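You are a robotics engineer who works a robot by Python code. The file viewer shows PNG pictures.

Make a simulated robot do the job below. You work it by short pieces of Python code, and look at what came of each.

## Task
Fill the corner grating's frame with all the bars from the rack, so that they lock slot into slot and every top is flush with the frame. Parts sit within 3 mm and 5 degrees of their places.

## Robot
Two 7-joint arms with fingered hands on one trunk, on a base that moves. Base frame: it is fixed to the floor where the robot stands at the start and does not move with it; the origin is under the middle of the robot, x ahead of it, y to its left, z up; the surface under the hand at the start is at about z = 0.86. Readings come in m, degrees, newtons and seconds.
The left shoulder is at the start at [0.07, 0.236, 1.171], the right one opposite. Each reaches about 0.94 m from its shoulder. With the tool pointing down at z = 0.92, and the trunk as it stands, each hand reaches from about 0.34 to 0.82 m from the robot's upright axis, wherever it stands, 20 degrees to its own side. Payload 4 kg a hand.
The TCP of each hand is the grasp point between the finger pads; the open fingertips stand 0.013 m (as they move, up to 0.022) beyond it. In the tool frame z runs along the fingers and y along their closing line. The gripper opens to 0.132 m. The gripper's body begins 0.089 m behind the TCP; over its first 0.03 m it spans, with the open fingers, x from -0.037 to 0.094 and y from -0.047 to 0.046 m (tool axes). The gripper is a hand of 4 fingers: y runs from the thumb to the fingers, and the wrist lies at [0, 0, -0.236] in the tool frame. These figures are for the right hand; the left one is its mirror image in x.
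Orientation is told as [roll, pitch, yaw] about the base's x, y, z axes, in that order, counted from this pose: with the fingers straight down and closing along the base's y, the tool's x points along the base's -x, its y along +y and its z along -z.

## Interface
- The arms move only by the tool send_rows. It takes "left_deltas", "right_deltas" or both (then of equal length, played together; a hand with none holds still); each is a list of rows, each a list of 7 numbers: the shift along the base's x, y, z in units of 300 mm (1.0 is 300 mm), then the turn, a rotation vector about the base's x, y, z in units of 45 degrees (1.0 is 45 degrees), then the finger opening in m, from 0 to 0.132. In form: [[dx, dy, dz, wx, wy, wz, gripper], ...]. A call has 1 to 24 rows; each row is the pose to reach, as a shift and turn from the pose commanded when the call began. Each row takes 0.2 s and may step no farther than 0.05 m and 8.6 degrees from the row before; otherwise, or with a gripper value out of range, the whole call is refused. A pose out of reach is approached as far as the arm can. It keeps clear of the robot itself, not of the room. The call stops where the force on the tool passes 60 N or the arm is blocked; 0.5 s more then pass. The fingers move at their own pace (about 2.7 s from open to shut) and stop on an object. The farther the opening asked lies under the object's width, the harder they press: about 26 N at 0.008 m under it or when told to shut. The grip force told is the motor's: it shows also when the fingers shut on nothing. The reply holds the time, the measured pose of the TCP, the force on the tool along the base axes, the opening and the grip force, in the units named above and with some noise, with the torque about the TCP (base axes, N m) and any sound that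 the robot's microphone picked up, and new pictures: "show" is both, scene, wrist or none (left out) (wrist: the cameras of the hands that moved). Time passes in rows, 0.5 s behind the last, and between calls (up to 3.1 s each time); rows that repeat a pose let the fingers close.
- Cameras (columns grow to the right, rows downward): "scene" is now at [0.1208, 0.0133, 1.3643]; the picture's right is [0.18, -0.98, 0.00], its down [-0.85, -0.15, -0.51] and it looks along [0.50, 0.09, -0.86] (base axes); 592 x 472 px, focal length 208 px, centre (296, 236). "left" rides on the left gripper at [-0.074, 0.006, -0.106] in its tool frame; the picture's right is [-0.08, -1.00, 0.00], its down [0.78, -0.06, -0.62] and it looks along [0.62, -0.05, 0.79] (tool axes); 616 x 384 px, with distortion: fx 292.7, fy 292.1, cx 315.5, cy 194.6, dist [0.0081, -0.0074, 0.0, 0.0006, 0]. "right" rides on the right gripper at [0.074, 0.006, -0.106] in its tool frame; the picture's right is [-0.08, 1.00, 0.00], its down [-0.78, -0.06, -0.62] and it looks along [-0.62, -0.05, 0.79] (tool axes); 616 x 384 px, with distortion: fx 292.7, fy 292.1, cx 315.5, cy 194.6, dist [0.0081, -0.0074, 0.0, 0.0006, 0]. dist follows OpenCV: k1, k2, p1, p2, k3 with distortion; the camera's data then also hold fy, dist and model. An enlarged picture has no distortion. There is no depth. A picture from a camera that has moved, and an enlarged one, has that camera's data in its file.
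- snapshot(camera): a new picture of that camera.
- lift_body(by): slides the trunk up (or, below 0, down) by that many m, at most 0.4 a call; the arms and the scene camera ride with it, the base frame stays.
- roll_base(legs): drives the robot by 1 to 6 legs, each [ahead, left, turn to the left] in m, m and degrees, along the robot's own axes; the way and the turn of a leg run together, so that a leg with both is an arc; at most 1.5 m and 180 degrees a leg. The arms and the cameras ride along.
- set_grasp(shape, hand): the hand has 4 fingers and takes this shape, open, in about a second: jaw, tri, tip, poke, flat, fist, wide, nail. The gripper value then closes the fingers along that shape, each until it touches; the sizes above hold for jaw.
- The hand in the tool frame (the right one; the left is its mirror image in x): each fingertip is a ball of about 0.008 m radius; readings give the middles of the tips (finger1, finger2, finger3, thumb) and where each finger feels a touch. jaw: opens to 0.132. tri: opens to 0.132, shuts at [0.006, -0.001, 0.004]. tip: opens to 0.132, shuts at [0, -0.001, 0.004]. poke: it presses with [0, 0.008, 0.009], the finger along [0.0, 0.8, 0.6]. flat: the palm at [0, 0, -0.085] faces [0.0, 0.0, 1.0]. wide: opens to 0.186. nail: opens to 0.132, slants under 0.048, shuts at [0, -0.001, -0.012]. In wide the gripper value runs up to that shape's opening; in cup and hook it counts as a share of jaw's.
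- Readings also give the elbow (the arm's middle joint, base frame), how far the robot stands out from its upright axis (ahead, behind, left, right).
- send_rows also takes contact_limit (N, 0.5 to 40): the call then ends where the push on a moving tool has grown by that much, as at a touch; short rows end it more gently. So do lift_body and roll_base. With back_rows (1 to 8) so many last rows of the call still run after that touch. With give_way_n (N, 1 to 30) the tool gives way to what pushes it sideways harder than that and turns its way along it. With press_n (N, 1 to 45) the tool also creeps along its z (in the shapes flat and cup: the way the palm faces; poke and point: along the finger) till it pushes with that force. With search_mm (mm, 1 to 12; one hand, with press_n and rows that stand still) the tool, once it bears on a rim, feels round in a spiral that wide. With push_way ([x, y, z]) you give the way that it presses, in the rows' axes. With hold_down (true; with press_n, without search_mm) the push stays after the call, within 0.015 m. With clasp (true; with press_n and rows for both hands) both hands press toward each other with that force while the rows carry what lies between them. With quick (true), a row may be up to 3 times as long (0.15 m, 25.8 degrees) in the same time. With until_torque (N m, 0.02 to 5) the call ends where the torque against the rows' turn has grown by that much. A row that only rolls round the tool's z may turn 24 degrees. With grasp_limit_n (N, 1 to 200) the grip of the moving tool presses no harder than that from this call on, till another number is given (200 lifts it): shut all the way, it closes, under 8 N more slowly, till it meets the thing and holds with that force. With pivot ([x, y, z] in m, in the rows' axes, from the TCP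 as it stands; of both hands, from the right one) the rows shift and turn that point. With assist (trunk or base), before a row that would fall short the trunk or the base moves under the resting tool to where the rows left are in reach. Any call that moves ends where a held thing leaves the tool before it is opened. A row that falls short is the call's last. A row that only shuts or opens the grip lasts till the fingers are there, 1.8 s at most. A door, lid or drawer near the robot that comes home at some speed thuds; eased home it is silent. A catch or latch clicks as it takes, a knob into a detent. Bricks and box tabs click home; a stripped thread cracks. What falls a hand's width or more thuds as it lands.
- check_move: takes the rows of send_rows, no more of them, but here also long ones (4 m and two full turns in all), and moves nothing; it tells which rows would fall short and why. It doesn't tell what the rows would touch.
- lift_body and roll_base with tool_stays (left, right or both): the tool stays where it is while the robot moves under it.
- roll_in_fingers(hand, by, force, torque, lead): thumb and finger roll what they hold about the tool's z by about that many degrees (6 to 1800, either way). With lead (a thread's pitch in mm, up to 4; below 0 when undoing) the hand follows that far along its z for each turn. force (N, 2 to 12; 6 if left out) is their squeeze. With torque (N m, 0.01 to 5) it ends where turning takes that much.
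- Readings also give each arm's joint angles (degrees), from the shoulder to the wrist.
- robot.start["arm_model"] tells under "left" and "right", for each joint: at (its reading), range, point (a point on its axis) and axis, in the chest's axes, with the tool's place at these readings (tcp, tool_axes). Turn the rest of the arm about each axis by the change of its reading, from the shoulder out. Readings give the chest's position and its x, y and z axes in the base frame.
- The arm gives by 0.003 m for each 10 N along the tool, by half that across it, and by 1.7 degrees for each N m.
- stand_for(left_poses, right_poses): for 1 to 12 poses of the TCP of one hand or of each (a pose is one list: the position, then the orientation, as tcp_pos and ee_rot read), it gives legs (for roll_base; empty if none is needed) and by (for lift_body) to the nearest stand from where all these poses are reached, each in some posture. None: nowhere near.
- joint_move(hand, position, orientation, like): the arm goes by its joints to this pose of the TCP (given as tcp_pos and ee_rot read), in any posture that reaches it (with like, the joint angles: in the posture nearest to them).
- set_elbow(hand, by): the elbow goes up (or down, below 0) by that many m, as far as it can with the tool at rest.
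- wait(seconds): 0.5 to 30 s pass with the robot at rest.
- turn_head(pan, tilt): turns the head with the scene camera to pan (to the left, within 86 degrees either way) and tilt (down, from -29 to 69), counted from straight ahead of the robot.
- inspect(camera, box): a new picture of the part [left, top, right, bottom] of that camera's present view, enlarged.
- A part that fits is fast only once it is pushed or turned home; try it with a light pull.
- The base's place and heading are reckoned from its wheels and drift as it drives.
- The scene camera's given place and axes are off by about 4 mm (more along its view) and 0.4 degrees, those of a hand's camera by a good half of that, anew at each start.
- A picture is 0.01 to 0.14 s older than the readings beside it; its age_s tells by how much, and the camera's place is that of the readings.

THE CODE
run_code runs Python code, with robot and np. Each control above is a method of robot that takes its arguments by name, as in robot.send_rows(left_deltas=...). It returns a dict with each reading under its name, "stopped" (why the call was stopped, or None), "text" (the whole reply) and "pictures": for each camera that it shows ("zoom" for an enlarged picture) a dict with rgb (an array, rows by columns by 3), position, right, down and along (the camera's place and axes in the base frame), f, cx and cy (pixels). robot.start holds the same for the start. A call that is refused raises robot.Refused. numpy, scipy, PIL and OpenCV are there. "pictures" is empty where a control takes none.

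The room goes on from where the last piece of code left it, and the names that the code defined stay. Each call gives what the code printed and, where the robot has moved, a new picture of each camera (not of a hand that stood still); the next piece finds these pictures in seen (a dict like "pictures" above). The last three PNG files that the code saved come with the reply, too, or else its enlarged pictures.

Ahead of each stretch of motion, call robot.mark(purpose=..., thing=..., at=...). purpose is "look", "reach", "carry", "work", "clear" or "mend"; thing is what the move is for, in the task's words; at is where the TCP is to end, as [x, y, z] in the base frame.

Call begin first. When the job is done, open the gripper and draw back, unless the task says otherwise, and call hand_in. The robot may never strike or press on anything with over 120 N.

Request:
begin()

```text
The code runs in /workdir/runs/start0.
t: 0.0
left_tcp_pos: [0.4877, 0.4158, 1.0917]
left_ee_rot: [-0.1, -0.1, 0.0]
left_wrist_force: [0.6, 0.3, 0.2]
left_ft_torque: [0.0, 0.01, -0.04]
left_grip_width: 0.1319
left_gripper_force: 0.1
left_shape: jaw
left_fingertips: [[-0.0229, 0.0741, 0.0051], [-0.0009, 0.0737, 0.0046], [0.0227, 0.0741, 0.0058], [-0.0002, -0.0762, 0.0045]]
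left_joint angles: [-15.5, 146.5, 10.4, 100.7, -61.1, 49.3, -141.9]
left_elbow: [0.1767, 0.4233, 1.4454]
right_tcp_pos: [0.4055, -0.0652, 1.1719]
right_ee_rot: [-0.2, 0.0, 0.0]
right_wrist_force: [-0.2, 0.4, 0.1]
right_ft_torque: [0.0, 0.0, 0.02]
right_grip_width: 0.1321
right_gripper_force: 0.1
right_shape: jaw
right_fingertips: [[0.0237, 0.0734, 0.0046], [-0.0002, 0.0736, 0.0048], [-0.0228, 0.0745, 0.0049], [-0.0001, -0.0753, 0.0036]]
right_joint angles: [147.3, 20.5, -103.6, 106.2, -83.7, 53.2, 82.1]
right_elbow: [0.2575, -0.3304, 1.4501]
trunk travel left (down, up): [-0.65, 0.29]
robot x, y, heading: [-0.0006, -0.0032, 0.2]
stands out: [0.588, 0.288, 0.501, 0.393]
chest position: [0.0042, 0.0019, 1.17]
chest axes: [[1.0, 0.0, -0.0028], [0.0, 1.0, -0.001], [0.0028, 0.001, 1.0]]
head pan, tilt: [10.1, 59.4]
at 0 s; pictures: scene, right, left
```

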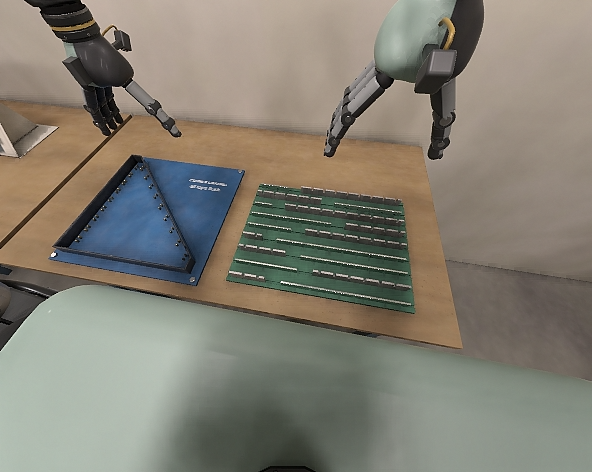

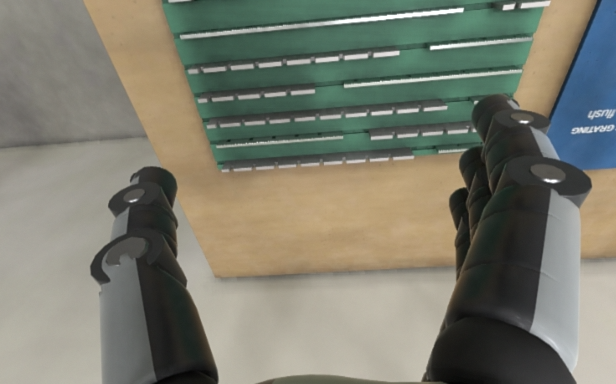

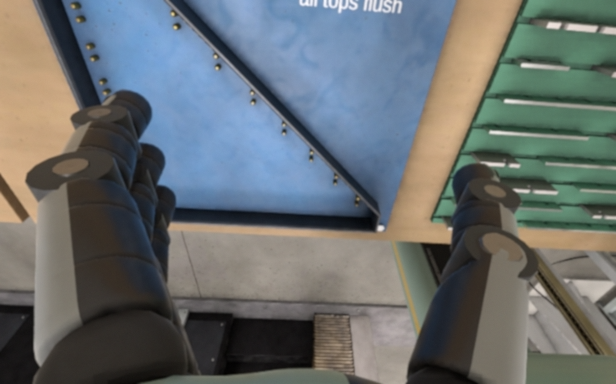

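```python
print(robot.start.keys())
for k,v in robot.start['pictures'].items():
    print(k,{a:b for a,b in v.items() if a!='rgb'})
from PIL import Image
r=robot.inspect(camera='scene',box=[40,140,250,300]); Image.fromarray(r['pictures']['zoom']['rgb']).save('a.png')
print({a:b for a,b in r['pictures']['zoom'].items() if a!='rgb'}, r['pictures']['zoom']['rgb'].shape)
r=robot.inspect(camera='scene',box=[215,170,425,325]); Image.fromarray(r['pictures']['zoom']['rgb']).save('b.png')
print(r['text'])
print(robot.start['arm_model'])
```

```text
dict_keys(['stopped', 'text', 't', 'left_tcp_pos', 'left_ee_rot', 'left_wrist_force', 'left_ft_torque', 'left_grip_width', 'left_gripper_force', 'left_shape', 'left_fingertips', 'left_joint angles', 'left_elbow', 'right_tcp_pos', 'right_ee_rot', 'right_wrist_force', 'right_ft_torque', 'right_grip_width', 'right_gripper_force', 'right_shape', 'right_fingertips', 'right_joint angles', 'right_elbow', 'trunk travel left (down, up)', 'robot x, y, heading', 'stands out', 'chest position', 'chest axes', 'head pan, tilt', 'pictures', 'arm_model'])
scene {'position': array([0.1208, 0.0133, 1.3643]), 'right': array([ 1.758e-01, -9.844e-01,  5.000e-04]), 'down': array([-0.8488, -0.1519, -0.5065]), 'along': array([ 0.4987,  0.0886, -0.8623]), 'f': 207.8, 'cx': 296.0, 'cy': 236.0, 'age_s': 0.023}
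right {'position': array([ 0.3332, -0.0607,  1.2776]), 'right': array([ 0.0776,  0.9969, -0.0017]), 'down': array([ 0.7854, -0.0601,  0.6161]), 'along': array([ 0.6142, -0.0491, -0.7877]), 'f': 292.7, 'cx': 315.5, 'cy': 194.6, 'fy': 292.1, 'dist': array([ 0.0081, -0.0074,  0.    ,  0.0006,  0.    ]), 'model': 'radial', 'age_s': 0.041}
left {'position': array([0.5616, 0.4218, 1.1962]), 'right': array([ 0.0763, -0.9971,  0.0023]), 'down': array([-0.7843, -0.0586,  0.6175]), 'along': array([-0.6156, -0.0489, -0.7865]), 'f': 292.7, 'cx': 315.5, 'cy': 194.6, 'fy': 292.1, 'dist': array([ 0.0081, -0.0074,  0.    ,  0.0006,  0.    ]), 'model': 'radial', 'age_s': 0.031}
{'position': array([0.1208, 0.0133, 1.3643]), 'right': array([ 1.758e-01, -9.844e-01,  5.000e-04]), 'down': array([-0.8488, -0.1519, -0.5065]), 'along': array([ 0.4987,  0.0886, -0.8623]), 'f': 585.8, 'cx': 721.7, 'cy': 281.1, 'age_s': 0.023} (472, 592, 3)
2.82 times; it has an f, cx and cy of its own
{'left': {'at': [-15.5, 146.52, 10.42, 100.75, -61.06, 49.26, -141.94], 'range': [[-66.0, 170.0], [-23.0, 147.0], [-147.0, 147.0], [2.0, 144.0], [-84.0, 84.0], [-115.0, 115.0], [-172.0, 172.0]], 'point': [[0.0667, 0.1611, 0.0006], [0.0667, 0.2343, 0.0007], [0.0897, 0.2917, 0.0846], [0.1739, 0.421, 0.2751], [0.4432, 0.3668, 0.2118], [0.4802, 0.4137, 0.1608], [0.4804, 0.4137, 0.1058]], 'axis': [[0.0, -1.0, -0.001], [0.9644, 0.0003, -0.2645], [-0.2206, -0.5509, -0.8049], [0.0309, 0.8209, -0.5703], [-0.3985, -0.5131, -0.7602], [-0.7872, 0.6167, -0.0035], [-0.0051, -0.0008, 1.0]], 'slides': [False, False, False, False, False, False, False], 'tcp': [0.4814, 0.4138, -0.0755], 'tool_axes': [[-1.0, 0.0001, -0.0051], [0.0001, 1.0, 0.0008], [0.0051, 0.0008, -1.0]]}, 'right': {'at': [147.31, 20.5, -103.57, 106.16, -83.66, 53.19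, 82.06], 'range': [[-66.0, 170.0], [-23.0, 147.0], [-147.0, 147.0], [2.0, 144.0], [-84.0, 84.0], [-115.0, 115.0], [-172.0, 172.0]], 'point': [[0.0667, -0.1634, 0.0003], [0.0667, -0.2367, 0.0002], [0.1192, -0.2733, 0.0825], [0.2536, -0.33, 0.2795], [0.3353, -0.0603, 0.2867], [0.3977, -0.069, 0.24], [0.398, -0.069, 0.185]], 'axis': [[0.0, -1.0, -0.001], [0.8432, 0.0005, -0.5376], [0.5036, -0.351, 0.7894], [-0.7754, 0.2192, 0.5922], [0.5897, -0.0837, 0.8033], [0.1387, 0.9903, 0.0014], [0.0045, 0.0008, -1.0]], 'slides': [False, False, False, False, False, False, False], 'tcp': [0.3988, -0.0688, 0.0036], 'tool_axes': [[-1.0, 0.0006, -0.0045], [0.0006, 1.0, 0.0008], [0.0045, 0.0008, -1.0]]}}
at 0 s; pictures: a.png, b.png
```

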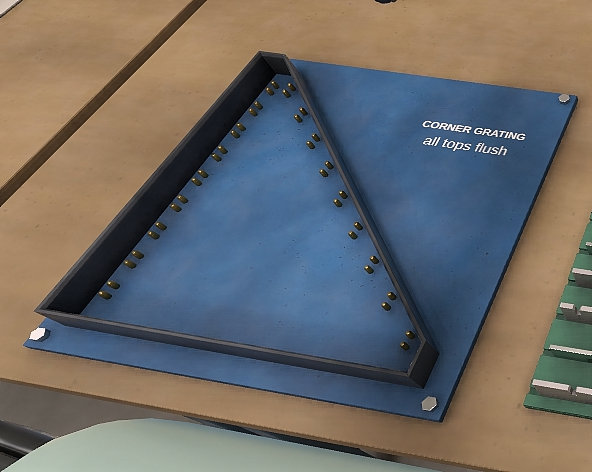

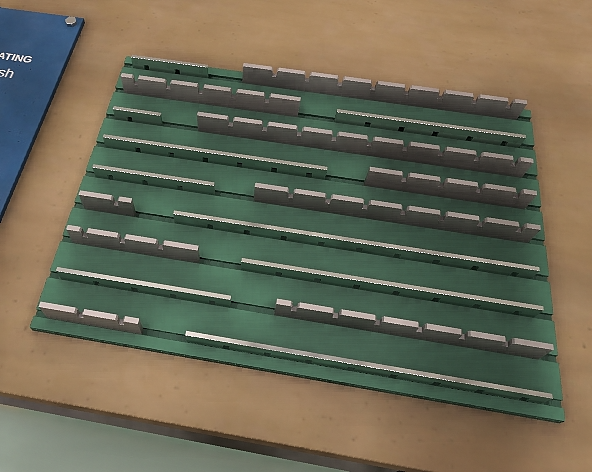

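```python
import pickle
Z={}
def zoom(cam,box,name,scale=2):
    r=robot.inspect(camera=cam,box=box); p=r['pictures']['zoom']; Z[name]=p
    im=Image.fromarray(p['rgb']); 
    if scale!=1: im=im.resize((im.width*scale,im.height*scale),Image.LANCZOS)
    im.save(name+'.png'); return p
zoom('scene',[222,178,322,258],'r1');zoom('scene',[316,178,416,258],'r2');zoom('scene',[222,225,322,305],'r3')
```

```text
at 0 s; pictures: r1.png, r2.png, r3.png
```

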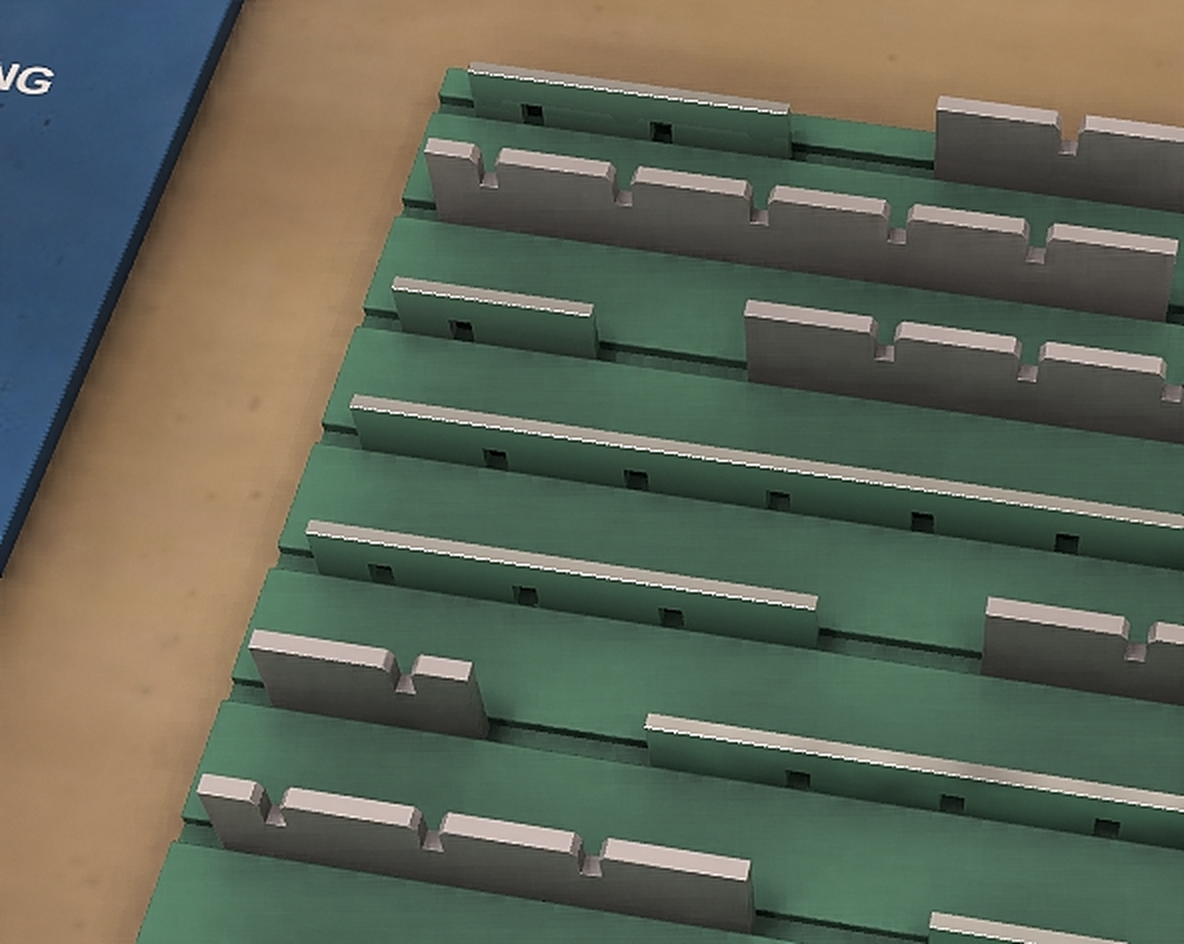

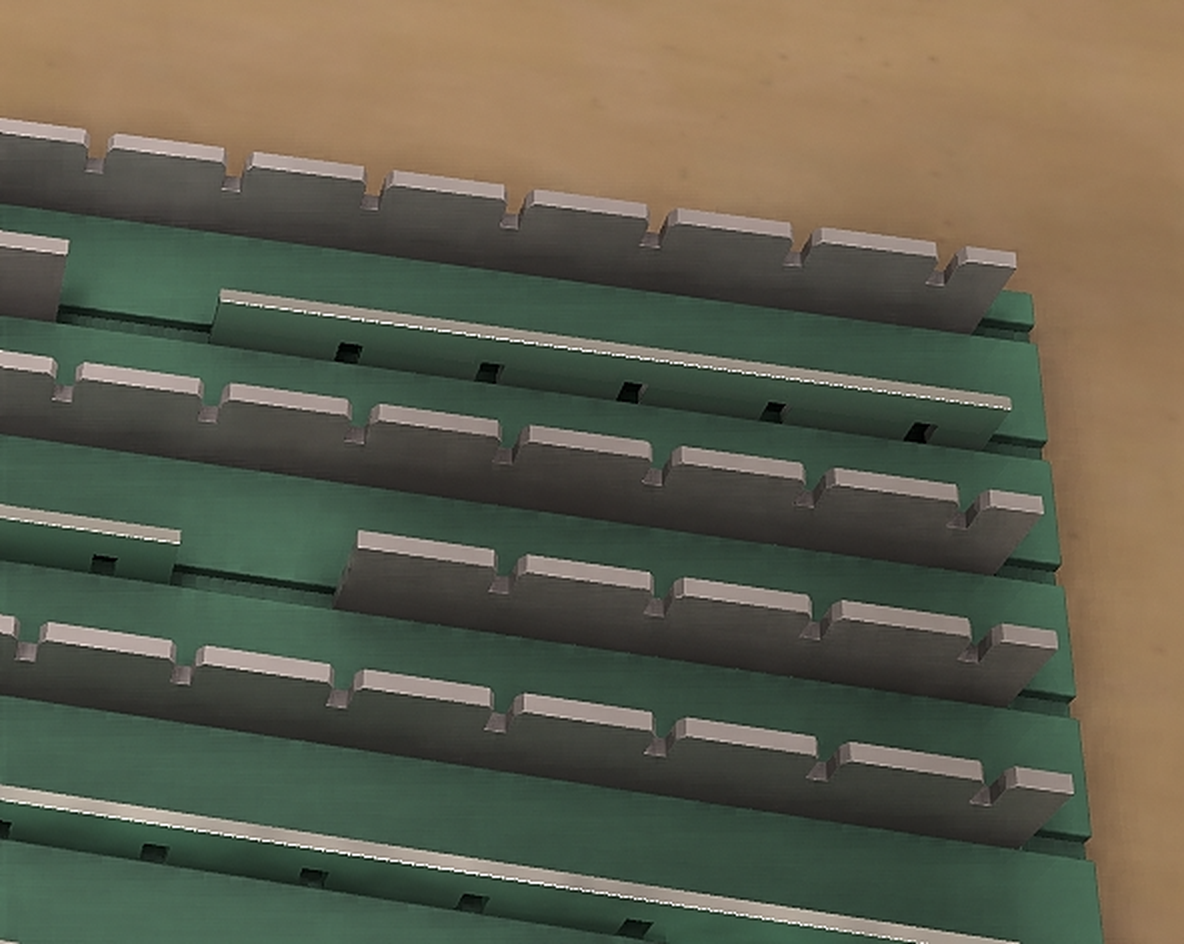

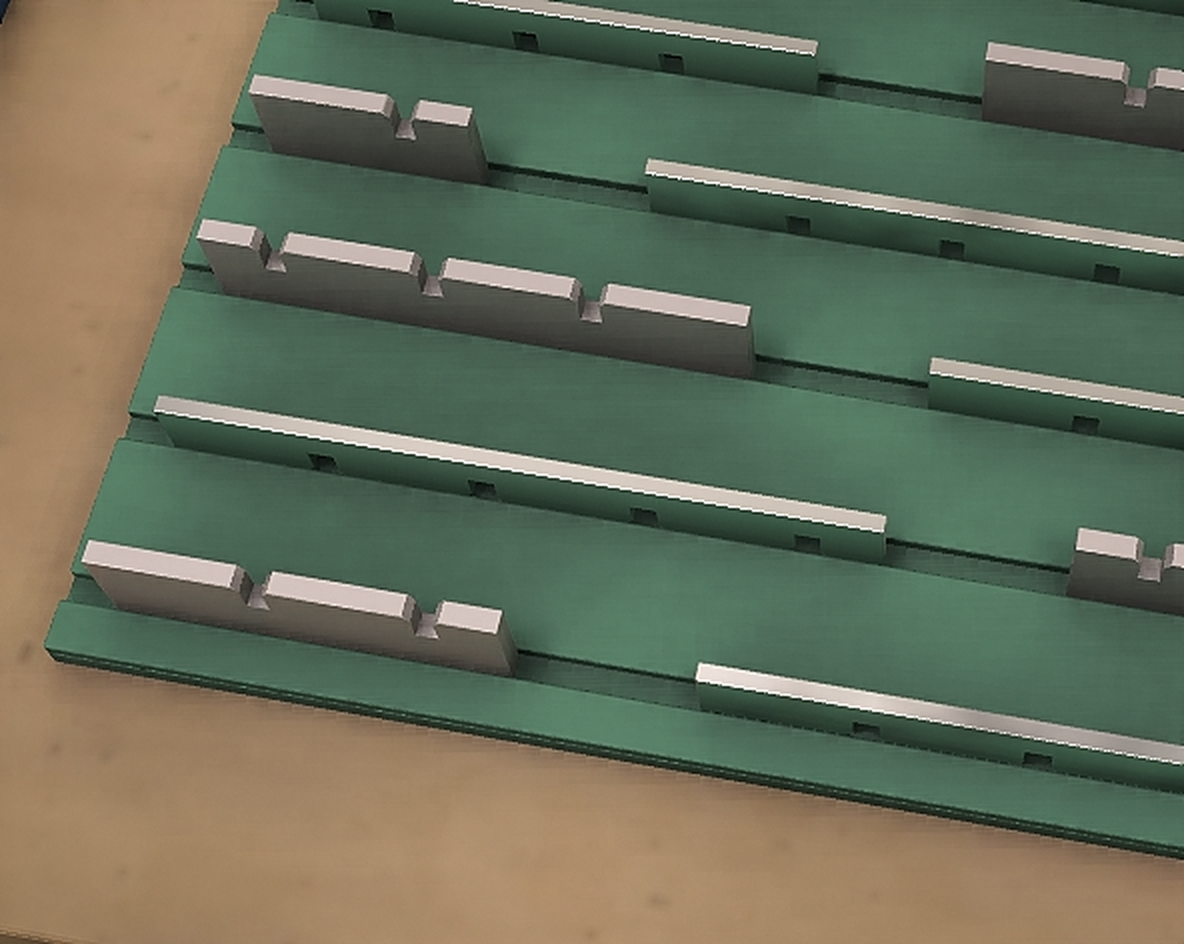

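```python
zoom('scene',[320,240,420,320],'r4');zoom('scene',[45,200,145,280],'f1');zoom('scene',[100,145,200,225],'f2')
```

```text
at 0 s; pictures: r4.png, f1.png, f2.png
```

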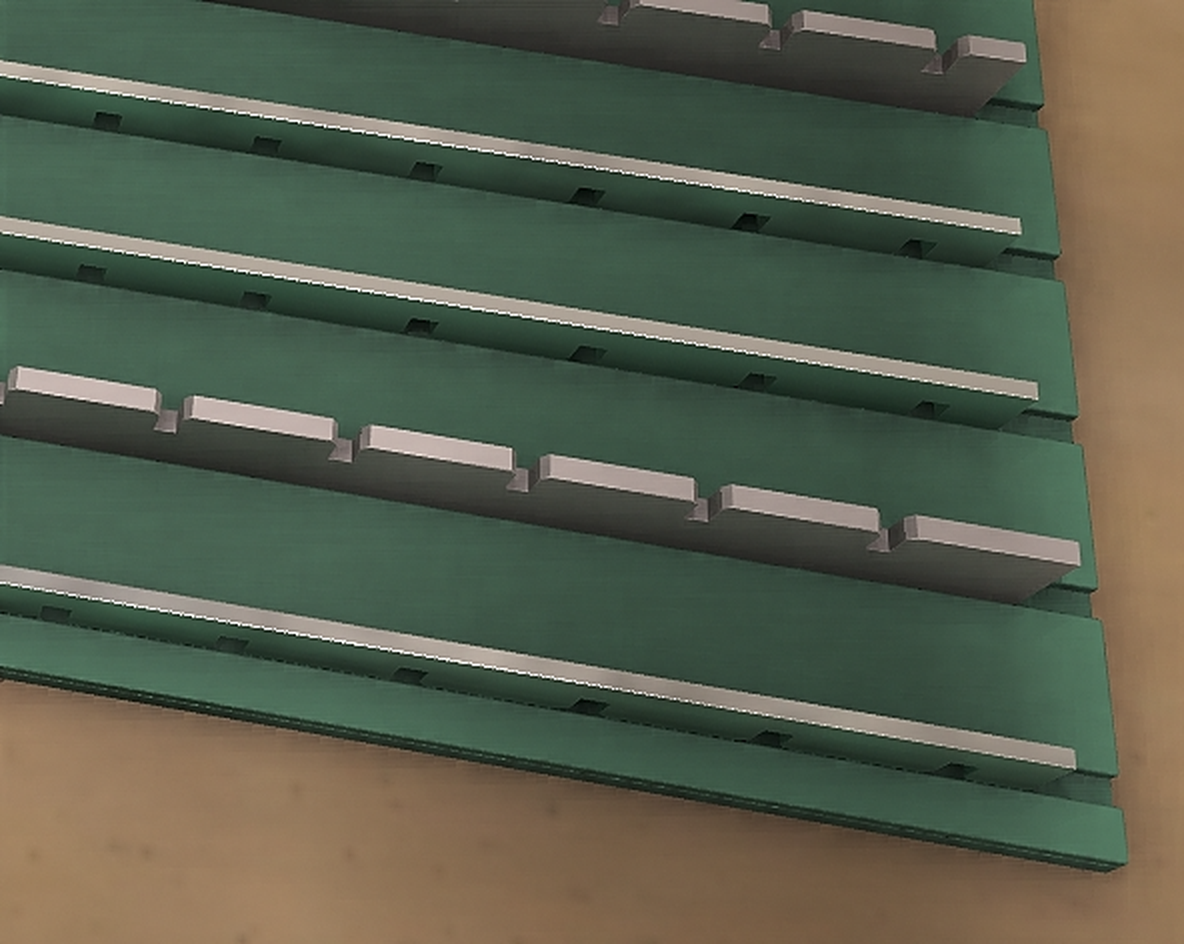

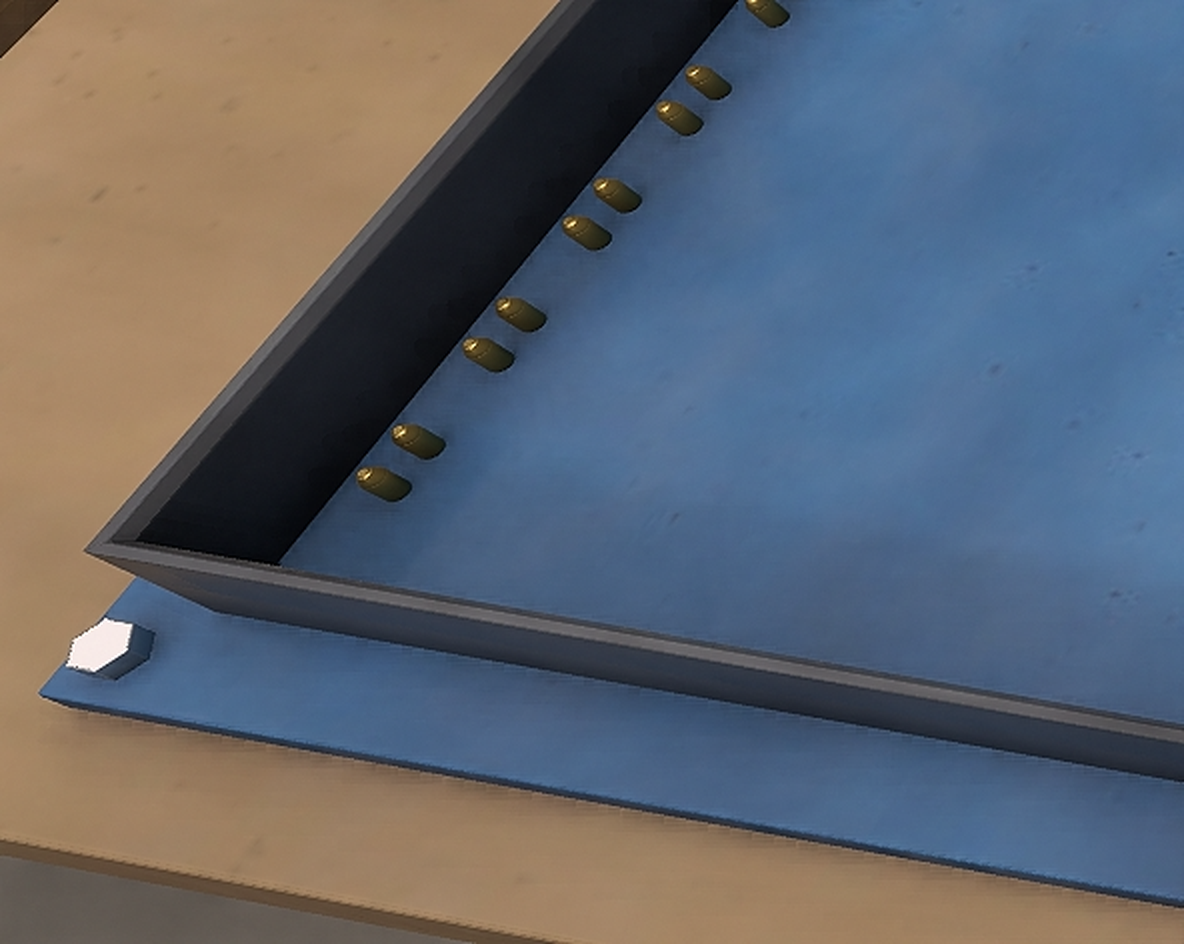

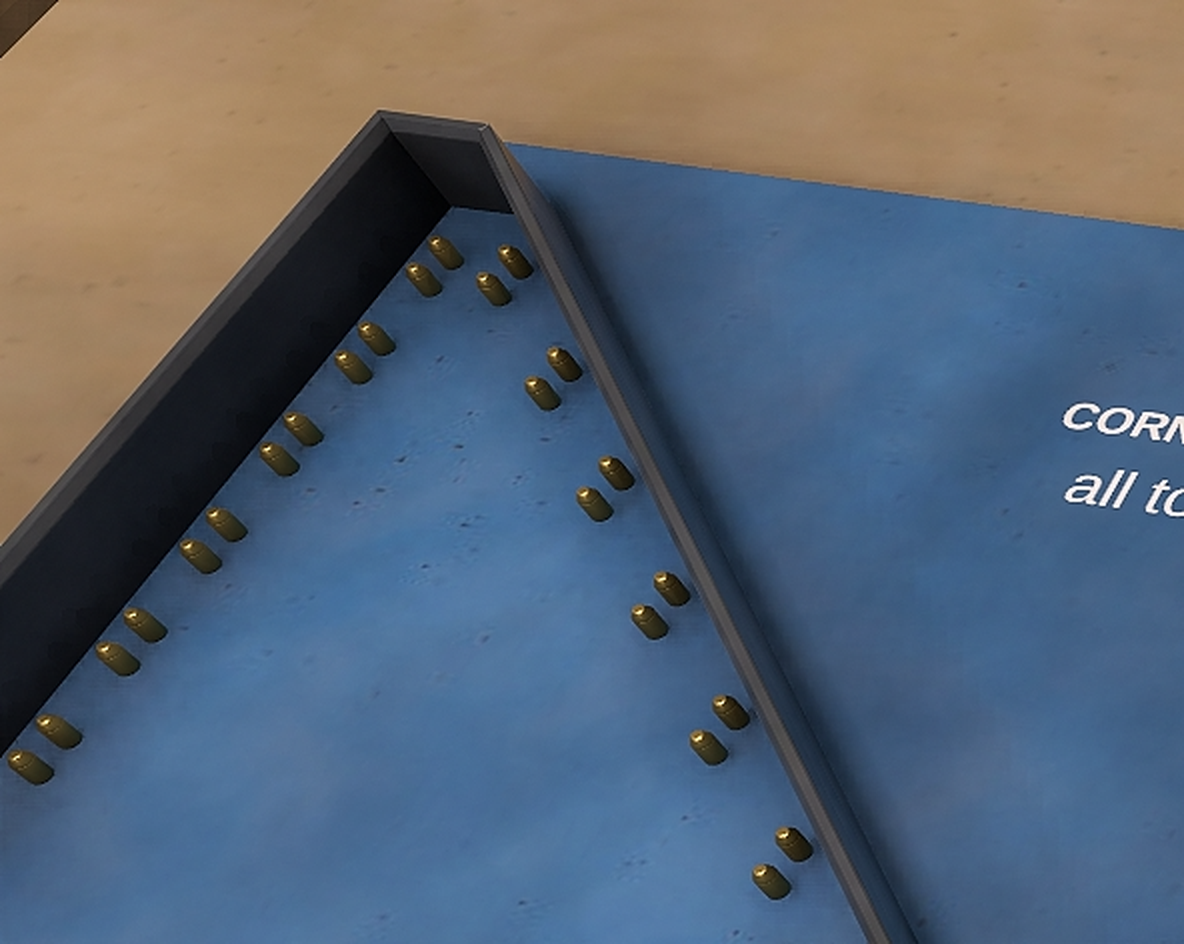

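```python
zoom('right',[150,0,370,180],'hr1');zoom('right',[350,0,570,180],'hr2');zoom('left',[150,0,420,240],'hl1')
for k in ['hr1','hr2','hl1']: print({a:b for a,b in Z[k].items() if a!='rgb'},Z[k]['rgb'].shape)
```

```text
{'position': array([ 0.3332, -0.0607,  1.2776]), 'right': array([ 0.0776,  0.9969, -0.0017]), 'down': array([ 0.7854, -0.0601,  0.6161]), 'along': array([ 0.6142, -0.0491, -0.7877]), 'f': 625.7, 'cx': 426.4, 'cy': 416.2, 'age_s': 0.041} (385, 616, 3)
{'position': array([ 0.3332, -0.0607,  1.2776]), 'right': array([ 0.0776,  0.9969, -0.0017]), 'down': array([ 0.7854, -0.0601,  0.6161]), 'along': array([ 0.6142, -0.0491, -0.7877]), 'f': 624.8, 'cx': -0.1, 'cy': 416.1, 'age_s': 0.041} (385, 616, 3)
{'position': array([0.5616, 0.4218, 1.1962]), 'right': array([ 0.0763, -0.9971,  0.0023]), 'down': array([-0.7843, -0.0586,  0.6175]), 'along': array([-0.6156, -0.0489, -0.7865]), 'f': 469.1, 'cx': 356.8, 'cy': 312.0, 'age_s': 0.031} (385, 616, 3)
at 0 s; pictures: hr1.png, hr2.png, hl1.png
```

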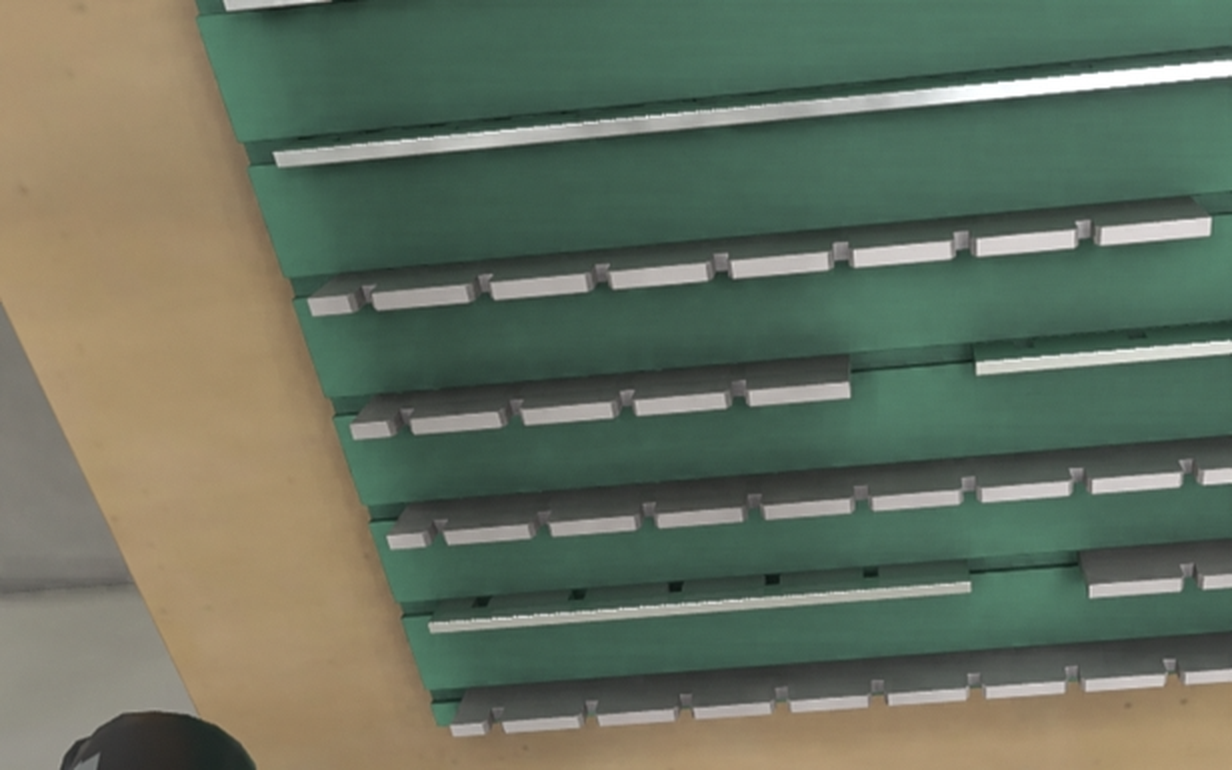

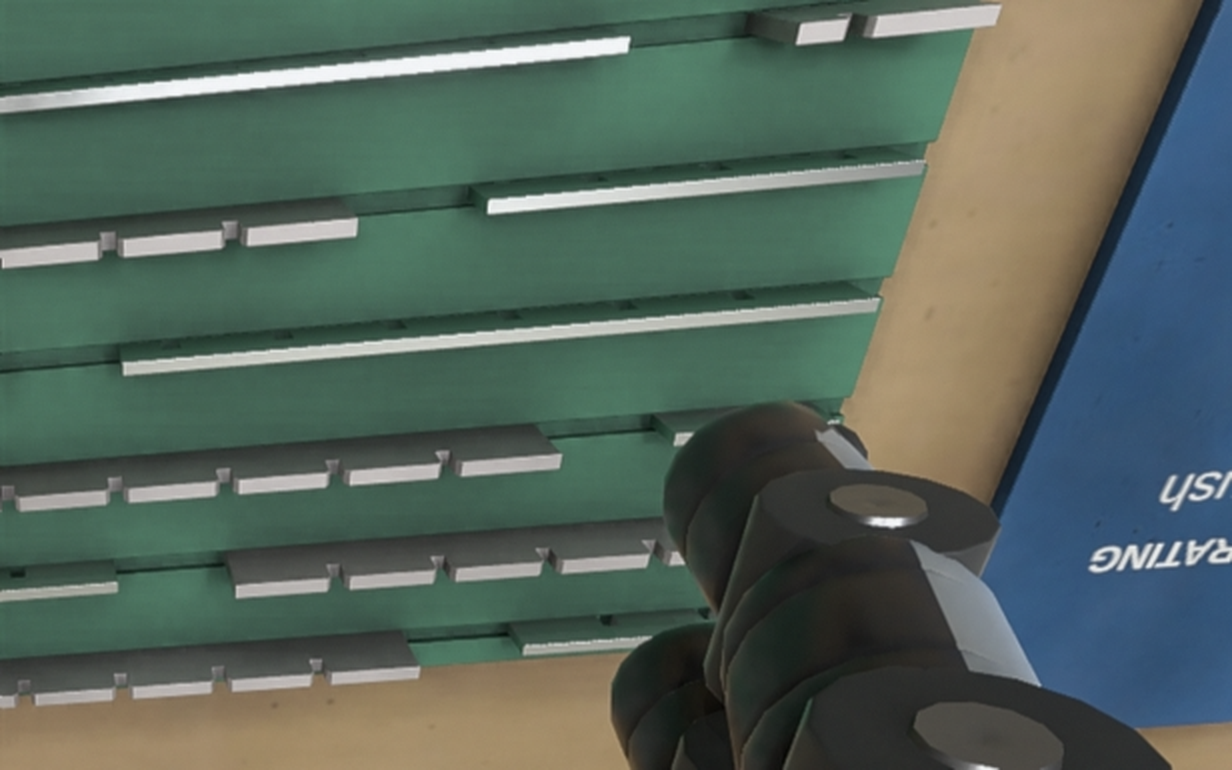

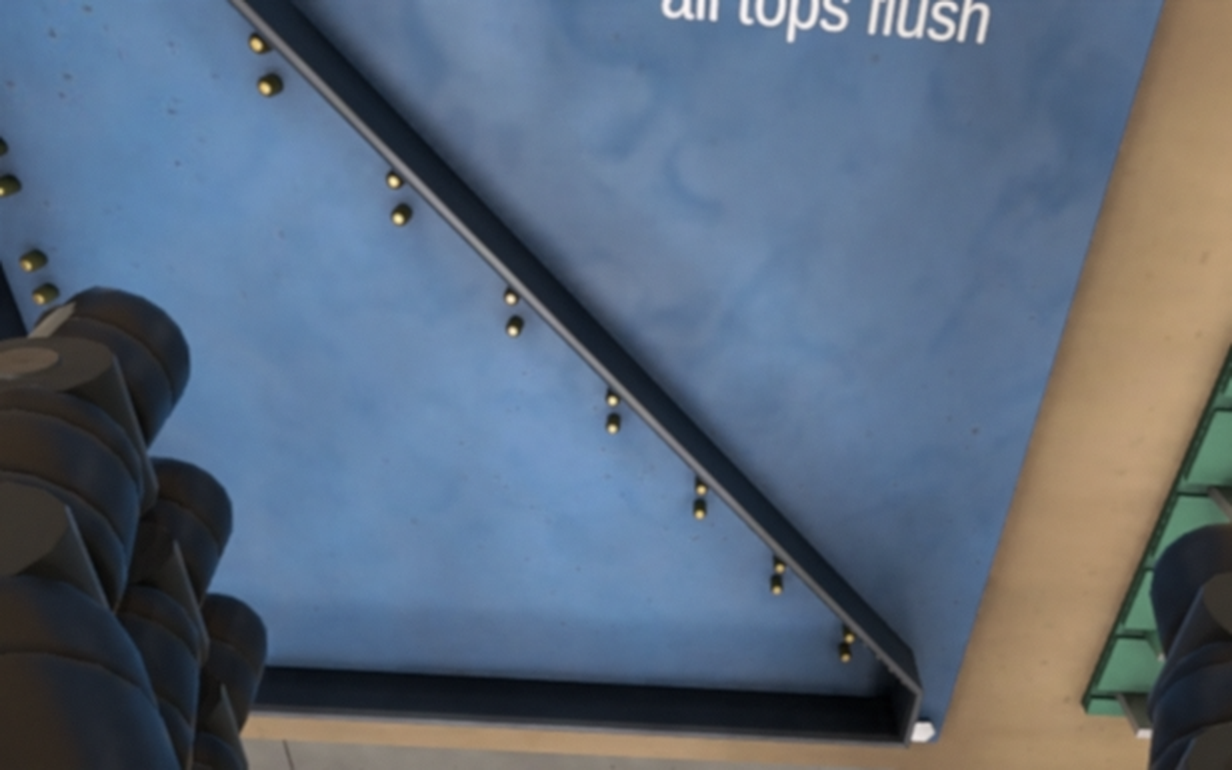

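```python
import cv2, os
from scipy.spatial.transform import Rotation as Rot
from scipy.optimize import least_squares
np.set_printoptions(precision=4,suppress=True,linewidth=160)
def camR(p):
    R=np.array([p['right'],p['down'],p['along']],float)
    U,S,Vt=np.linalg.svd(R); return U@Vt
def proj(p,X):
    X=np.asarray(X,float); c=(X-p['position'])@camR(p).T
    return np.stack([p['f']*c[...,0]/c[...,2]+p['cx'],p['f']*c[...,1]/c[...,2]+p['cy']],-1)
def ray(p,uv):
    uv=np.asarray(uv,float)
    d=np.stack([(uv[...,0]-p['cx'])/p['f'],(uv[...,1]-p['cy'])/p['f'],np.ones(uv.shape[:-1])],-1)@camR(p)
    return d/np.linalg.norm(d,axis=-1,keepdims=True)
def onz(p,uv,z):
    d=ray(p,uv); return p['position']+d*((z-p['position'][2])/d[...,2])[...,None]
def tri(obs):
    A=np.zeros((3,3));b=np.zeros(3)
    for p,uv in obs:
        d=ray(p,uv);M=np.eye(3)-np.outer(d,d);A+=M;b+=M@p['position']
    X=np.linalg.solve(A,b)
    return X,[np.linalg.norm(np.cross(X-p['position'],ray(p,uv)))*1000 for p,uv in obs]
def mosaic(cam,box,k=6):
    # continuous pixel coordinates: pixel i covers [i,i+1]
    W,H=(592,472) if cam=='scene' else (616,384)
    f0,cx0,cy0=(207.8,296,236) if cam=='scene' else (292.7,315.5,194.6)
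    w,h=W/k,H/k
    l,t,r,b=box
    nx=max(1,int(np.ceil((r-l)/(w*0.92))));ny=max(1,int(np.ceil((b-t)/(h*0.92))))
    out=np.zeros((int((b-t)*k),int((r-l)*k),3),np.float32);wt=np.zeros(out.shape[:2],np.float32)
    P=dict(f=f0*k,cx=(cx0-l)*k,cy=(cy0-t)*k)
    for j in range(ny):
        for i in range(nx):
            x0=l+((r-l-w)*i/(nx-1) if nx>1 else (r-l-w)/2); y0=t+((b-t-h)*j/(ny-1) if ny>1 else (b-t-h)/2)
            x0=min(max(x0,0),W-w);y0=min(max(y0,0),H-h)
            p=robot.inspect(camera=cam,box=[x0,y0,x0+w,y0+h])['pictures']['zoom']
            s=P['f']/p['f']
            M=np.array([[s,0,P['cx']-0.5-s*(p['cx']-0.5)],[0,s,P['cy']-0.5-s*(p['cy']-0.5)]])
            im=p['rgb'].astype(np.float32)
            m=np.zeros(im.shape[:2],np.float32);m[2:-2,2:-2]=1;m=cv2.distanceTransform(m.astype(np.uint8),cv2.DIST_L1,3).clip(0,12)**2+1e-4
            mm=cv2.warpAffine(m,M,out.shape[1::-1]);out+=cv2.warpAffine(im,M,out.shape[1::-1],flags=cv2.INTER_CUBIC,borderMode=cv2.BORDER_REPLICATE)*mm[...,None];wt+=mm
    for a in ['position','right','down','along']:P[a]=p[a]
    P['rgb']=(out/np.maximum(wt,1e-9)[...,None]).clip(0,255).astype(np.uint8);P['cam']=cam
    return P
a=Z['f2'];b=Z['hl1']
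for u,v in [((510,251),(None)),]:pass
pairs=[((608,463),(257,43)),((586,494),(269,84)),((663,578),(393,180)),((640,611),(400,214)),((724,701),(511,297)),((701,736),(514,326)),((788,834),(612,399)),((764,871),(613,424))]
for u,v in pairs: print(tri([(a,np.array(u)/2),(b,np.array(v)/2)]))
import time;t0=time.time()
S0=mosaic('scene',[40,145,425,320]);print(time.time()-t0)
Image.fromarray(S0['rgb']).save('S0.png');print(S0['rgb'].shape)
```

```text
(array([0.5143, 0.5543, 0.8717]), [np.float64(1.6185232631371773), np.float64(1.6185232631371402)])
(array([0.5032, 0.5539, 0.8713]), [np.float64(2.3099264413561955), np.float64(2.3099264413560894)])
(array([0.4792, 0.5192, 0.8712]), [np.float64(1.459521053973306), np.float64(1.4595210539733716)])
(array([0.4683, 0.5191, 0.8706]), [np.float64(2.1875637818877514), np.float64(2.187563781887636)])
(array([0.4441, 0.4836, 0.8705]), [np.float64(1.3038980084254184), np.float64(1.303898008425184)])
(array([0.4332, 0.4837, 0.8698]), [np.float64(1.8783088237018488), np.float64(1.8783088237019228)])
(array([0.4086, 0.4482, 0.8695]), [np.float64(1.0625091534174502), np.float64(1.062509153417521)])
(array([0.3977, 0.4483, 0.869 ]), [np.float64(1.7426374094818524), np.float64(1.7426374094818502)])
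11.826311111450195
(1050, 2310, 3)
at 0 s; pictures: none, as the robot has not moved
```

```python
from PIL import ImageDraw
def ortho(p,z,x0,x1,y0,y1,res=0.0003,grid=0.05,name=None):
    xs=np.arange(x1,x0,-res);ys=np.arange(y1,y0,-res)
    X=np.stack(np.broadcast_arrays(xs[:,None],ys[None,:],z),-1)
    uv=(proj(p,X)-0.5).astype(np.float32)
    im=cv2.remap(p['rgb'],uv[...,0],uv[...,1],cv2.INTER_CUBIC)
    I=Image.fromarray(im);d=ImageDraw.Draw(I)
    if grid:
        for x in np.arange(np.ceil(x0/grid)*grid,x1,grid):
            d.line([(0,(x1-x)/res),(12,(x1-x)/res)],fill=(255,255,0));d.text((14,(x1-x)/res-5),'%.3f'%x,fill=(255,255,0))
        for y in np.arange(np.ceil(y0/grid)*grid,y1,grid):
            d.line([((y1-y)/res,0),((y1-y)/res,12)],fill=(255,255,0));d.text(((y1-y)/res-10,14),'%.3f'%y,fill=(255,255,0))
    if name:I.save(name)
    return im
R0=mosaic('right',[150,0,616,190],k=4);L0=mosaic('left',[20,0,616,250],k=4)
ortho(S0,0.87,0.18,0.62,0.2,0.65,res=0.0004,name='a.png');ortho(S0,0.89,0.2,0.62,-0.25,0.22,res=0.0004,name='b.png');ortho(R0,0.89,0.2,0.62,-0.25,0.22,res=0.0004,name='c.png');
```

```text
at 0 s; pictures: a.png, b.png, c.png
```

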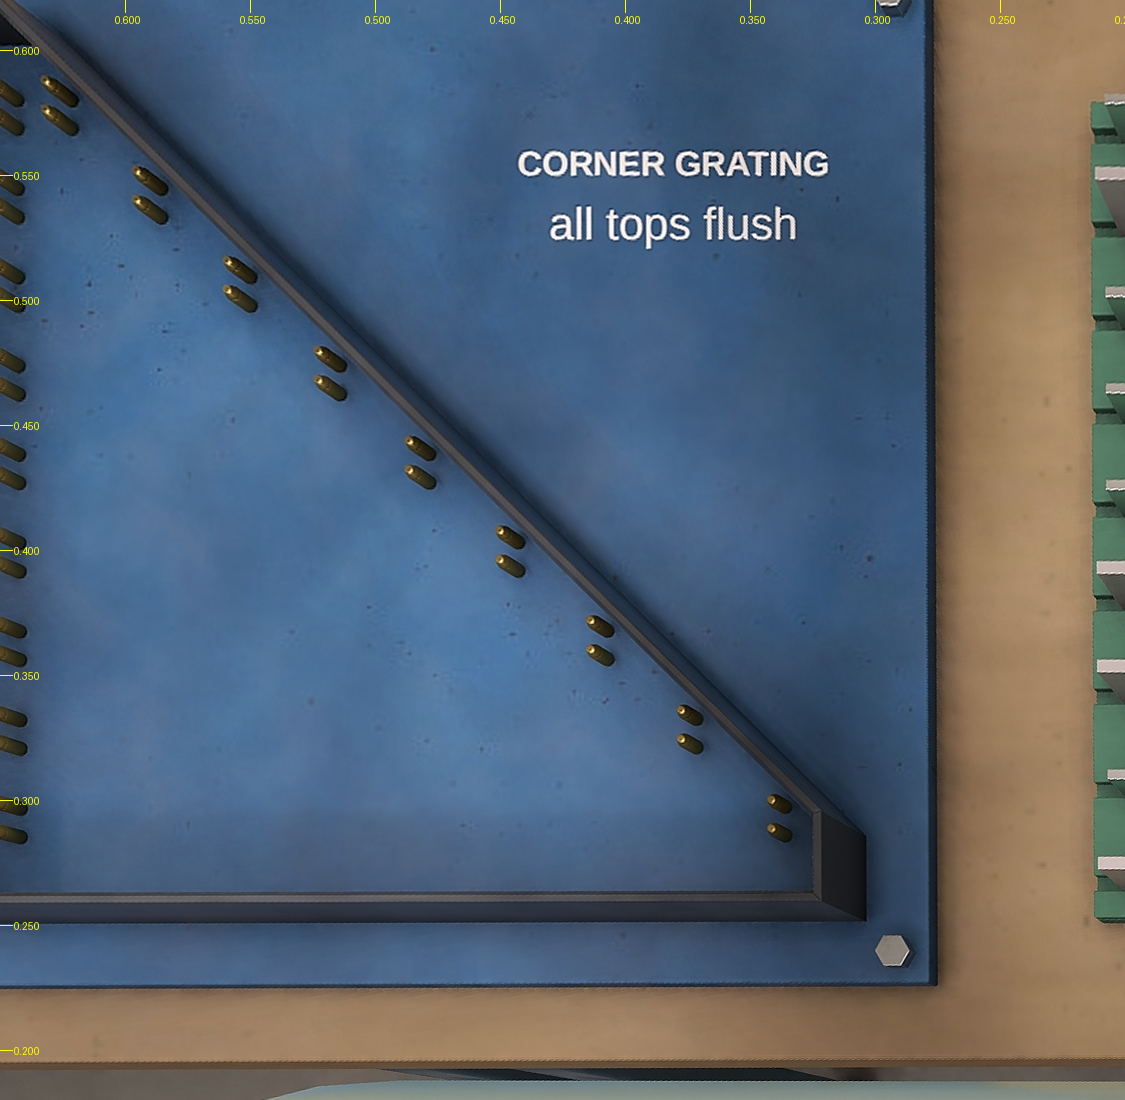

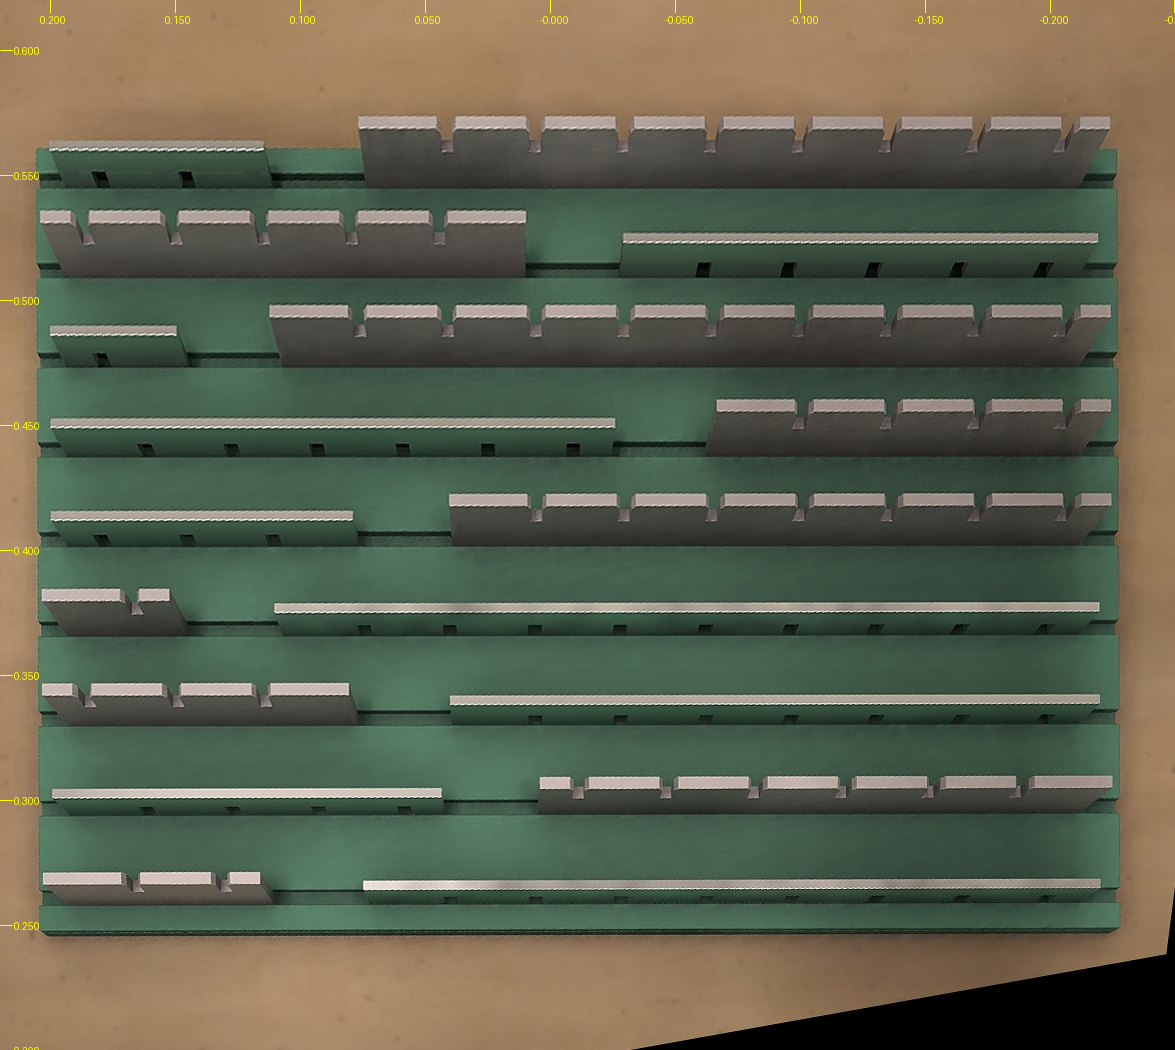

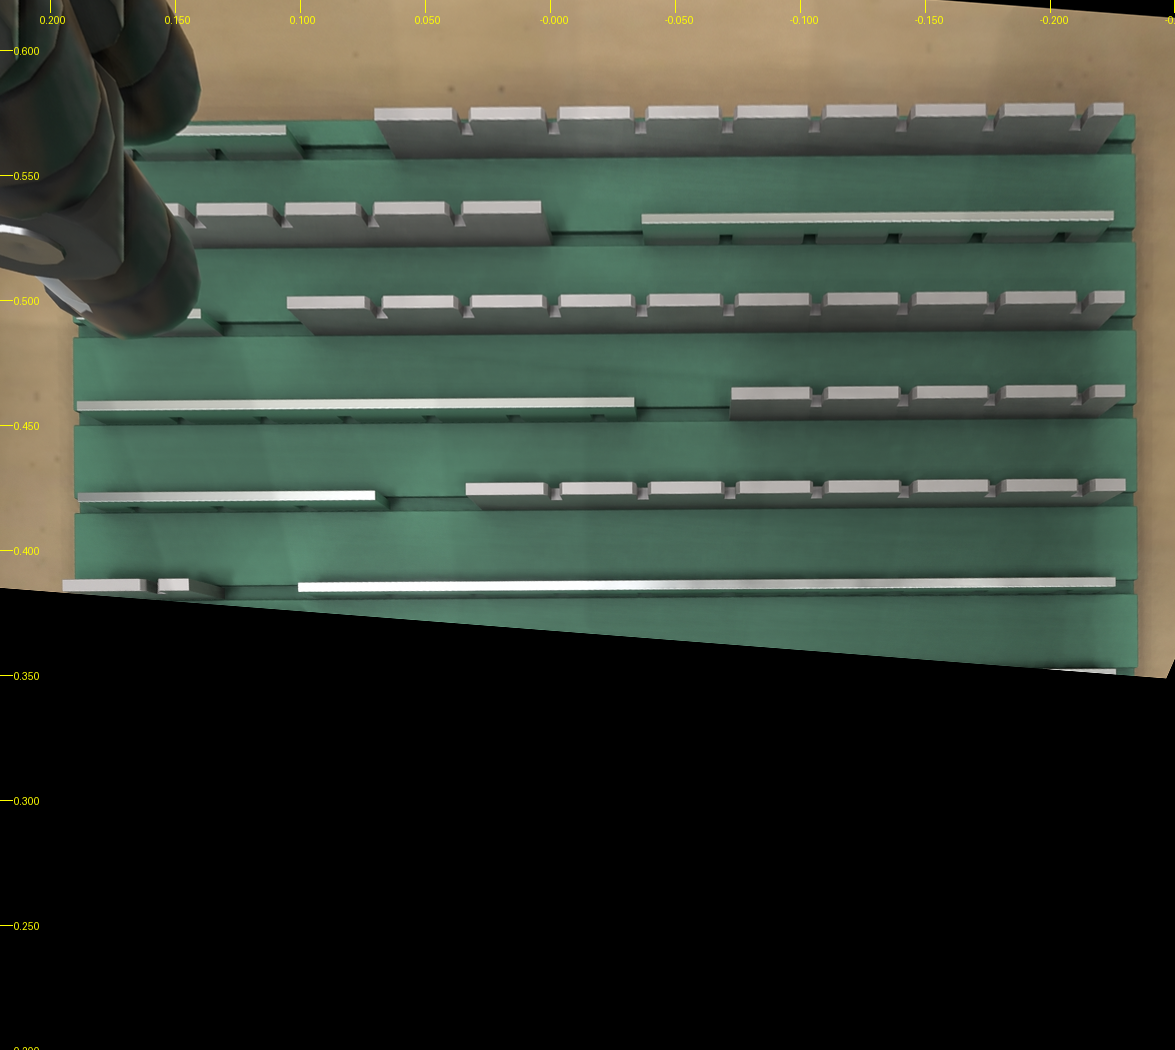

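```python
for hand in ['left','right']:
  for ya in [90,-90]:
    poses=[[0.26,0.15,0.91,0,0,ya],[0.26,-0.07,0.91,0,0,ya],[0.55,0.15,0.91,0,0,ya],[0.55,-0.12,0.91,0,0,ya],[0.29,0.49,0.91,0,0,ya],[0.57,0.63,0.91,0,0,ya],[0.42,0.62,0.91,0,0,0],[0.28,0.34,0.91,0,0,0]]
    try:
        r=robot.stand_for(**{hand+'_poses':poses});print(hand,ya,r['text'])
    except Exception as e: print(hand,ya,e)
print(robot.start['text'])
```

```text
left 90 legs: [[0.0, 0.075, 0.0], [0.0, 0.0, -15.0]]
by: 0.2
left -90 legs: [[0.0, 0.075, 0.0], [0.0, 0.0, -15.0]]
by: 0.2
right 90 legs: [[0.0, 0.45, 0.0], [0.0, 0.0, 15.0]]
by: 0.2
right -90 legs: [[0.0, 0.45, 0.0], [0.0, 0.0, 15.0]]
by: 0.2
t: 0.0
left_tcp_pos: [0.4877, 0.4158, 1.0917]
left_ee_rot: [-0.1, -0.1, 0.0]
left_wrist_force: [0.6, 0.3, 0.2]
left_ft_torque: [0.0, 0.01, -0.04]
left_grip_width: 0.1319
left_gripper_force: 0.1
left_shape: jaw
left_fingertips: [[-0.0229, 0.0741, 0.0051], [-0.0009, 0.0737, 0.0046], [0.0227, 0.0741, 0.0058], [-0.0002, -0.0762, 0.0045]]
left_joint angles: [-15.5, 146.5, 10.4, 100.7, -61.1, 49.3, -141.9]
left_elbow: [0.1767, 0.4233, 1.4454]
right_tcp_pos: [0.4055, -0.0652, 1.1719]
right_ee_rot: [-0.2, 0.0, 0.0]
right_wrist_force: [-0.2, 0.4, 0.1]
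right_ft_torque: [0.0, 0.0, 0.02]
right_grip_width: 0.1321
right_gripper_force: 0.1
right_shape: jaw
right_fingertips: [[0.0237, 0.0734, 0.0046], [-0.0002, 0.0736, 0.0048], [-0.0228, 0.0745, 0.0049], [-0.0001, -0.0753, 0.0036]]
right_joint angles: [147.3, 20.5, -103.6, 106.2, -83.7, 53.2, 82.1]
right_elbow: [0.2575, -0.3304, 1.4501]
trunk travel left (down, up): [-0.65, 0.29]
robot x, y, heading: [-0.0006, -0.0032, 0.2]
stands out: [0.588, 0.288, 0.501, 0.393]
chest position: [0.0042, 0.0019, 1.17]
chest axes: [[1.0, 0.0, -0.0028], [0.0, 1.0, -0.001], [0.0028, 0.001, 1.0]]
head pan, tilt: [10.1, 59.4]
at 0 s; pictures: scene
```

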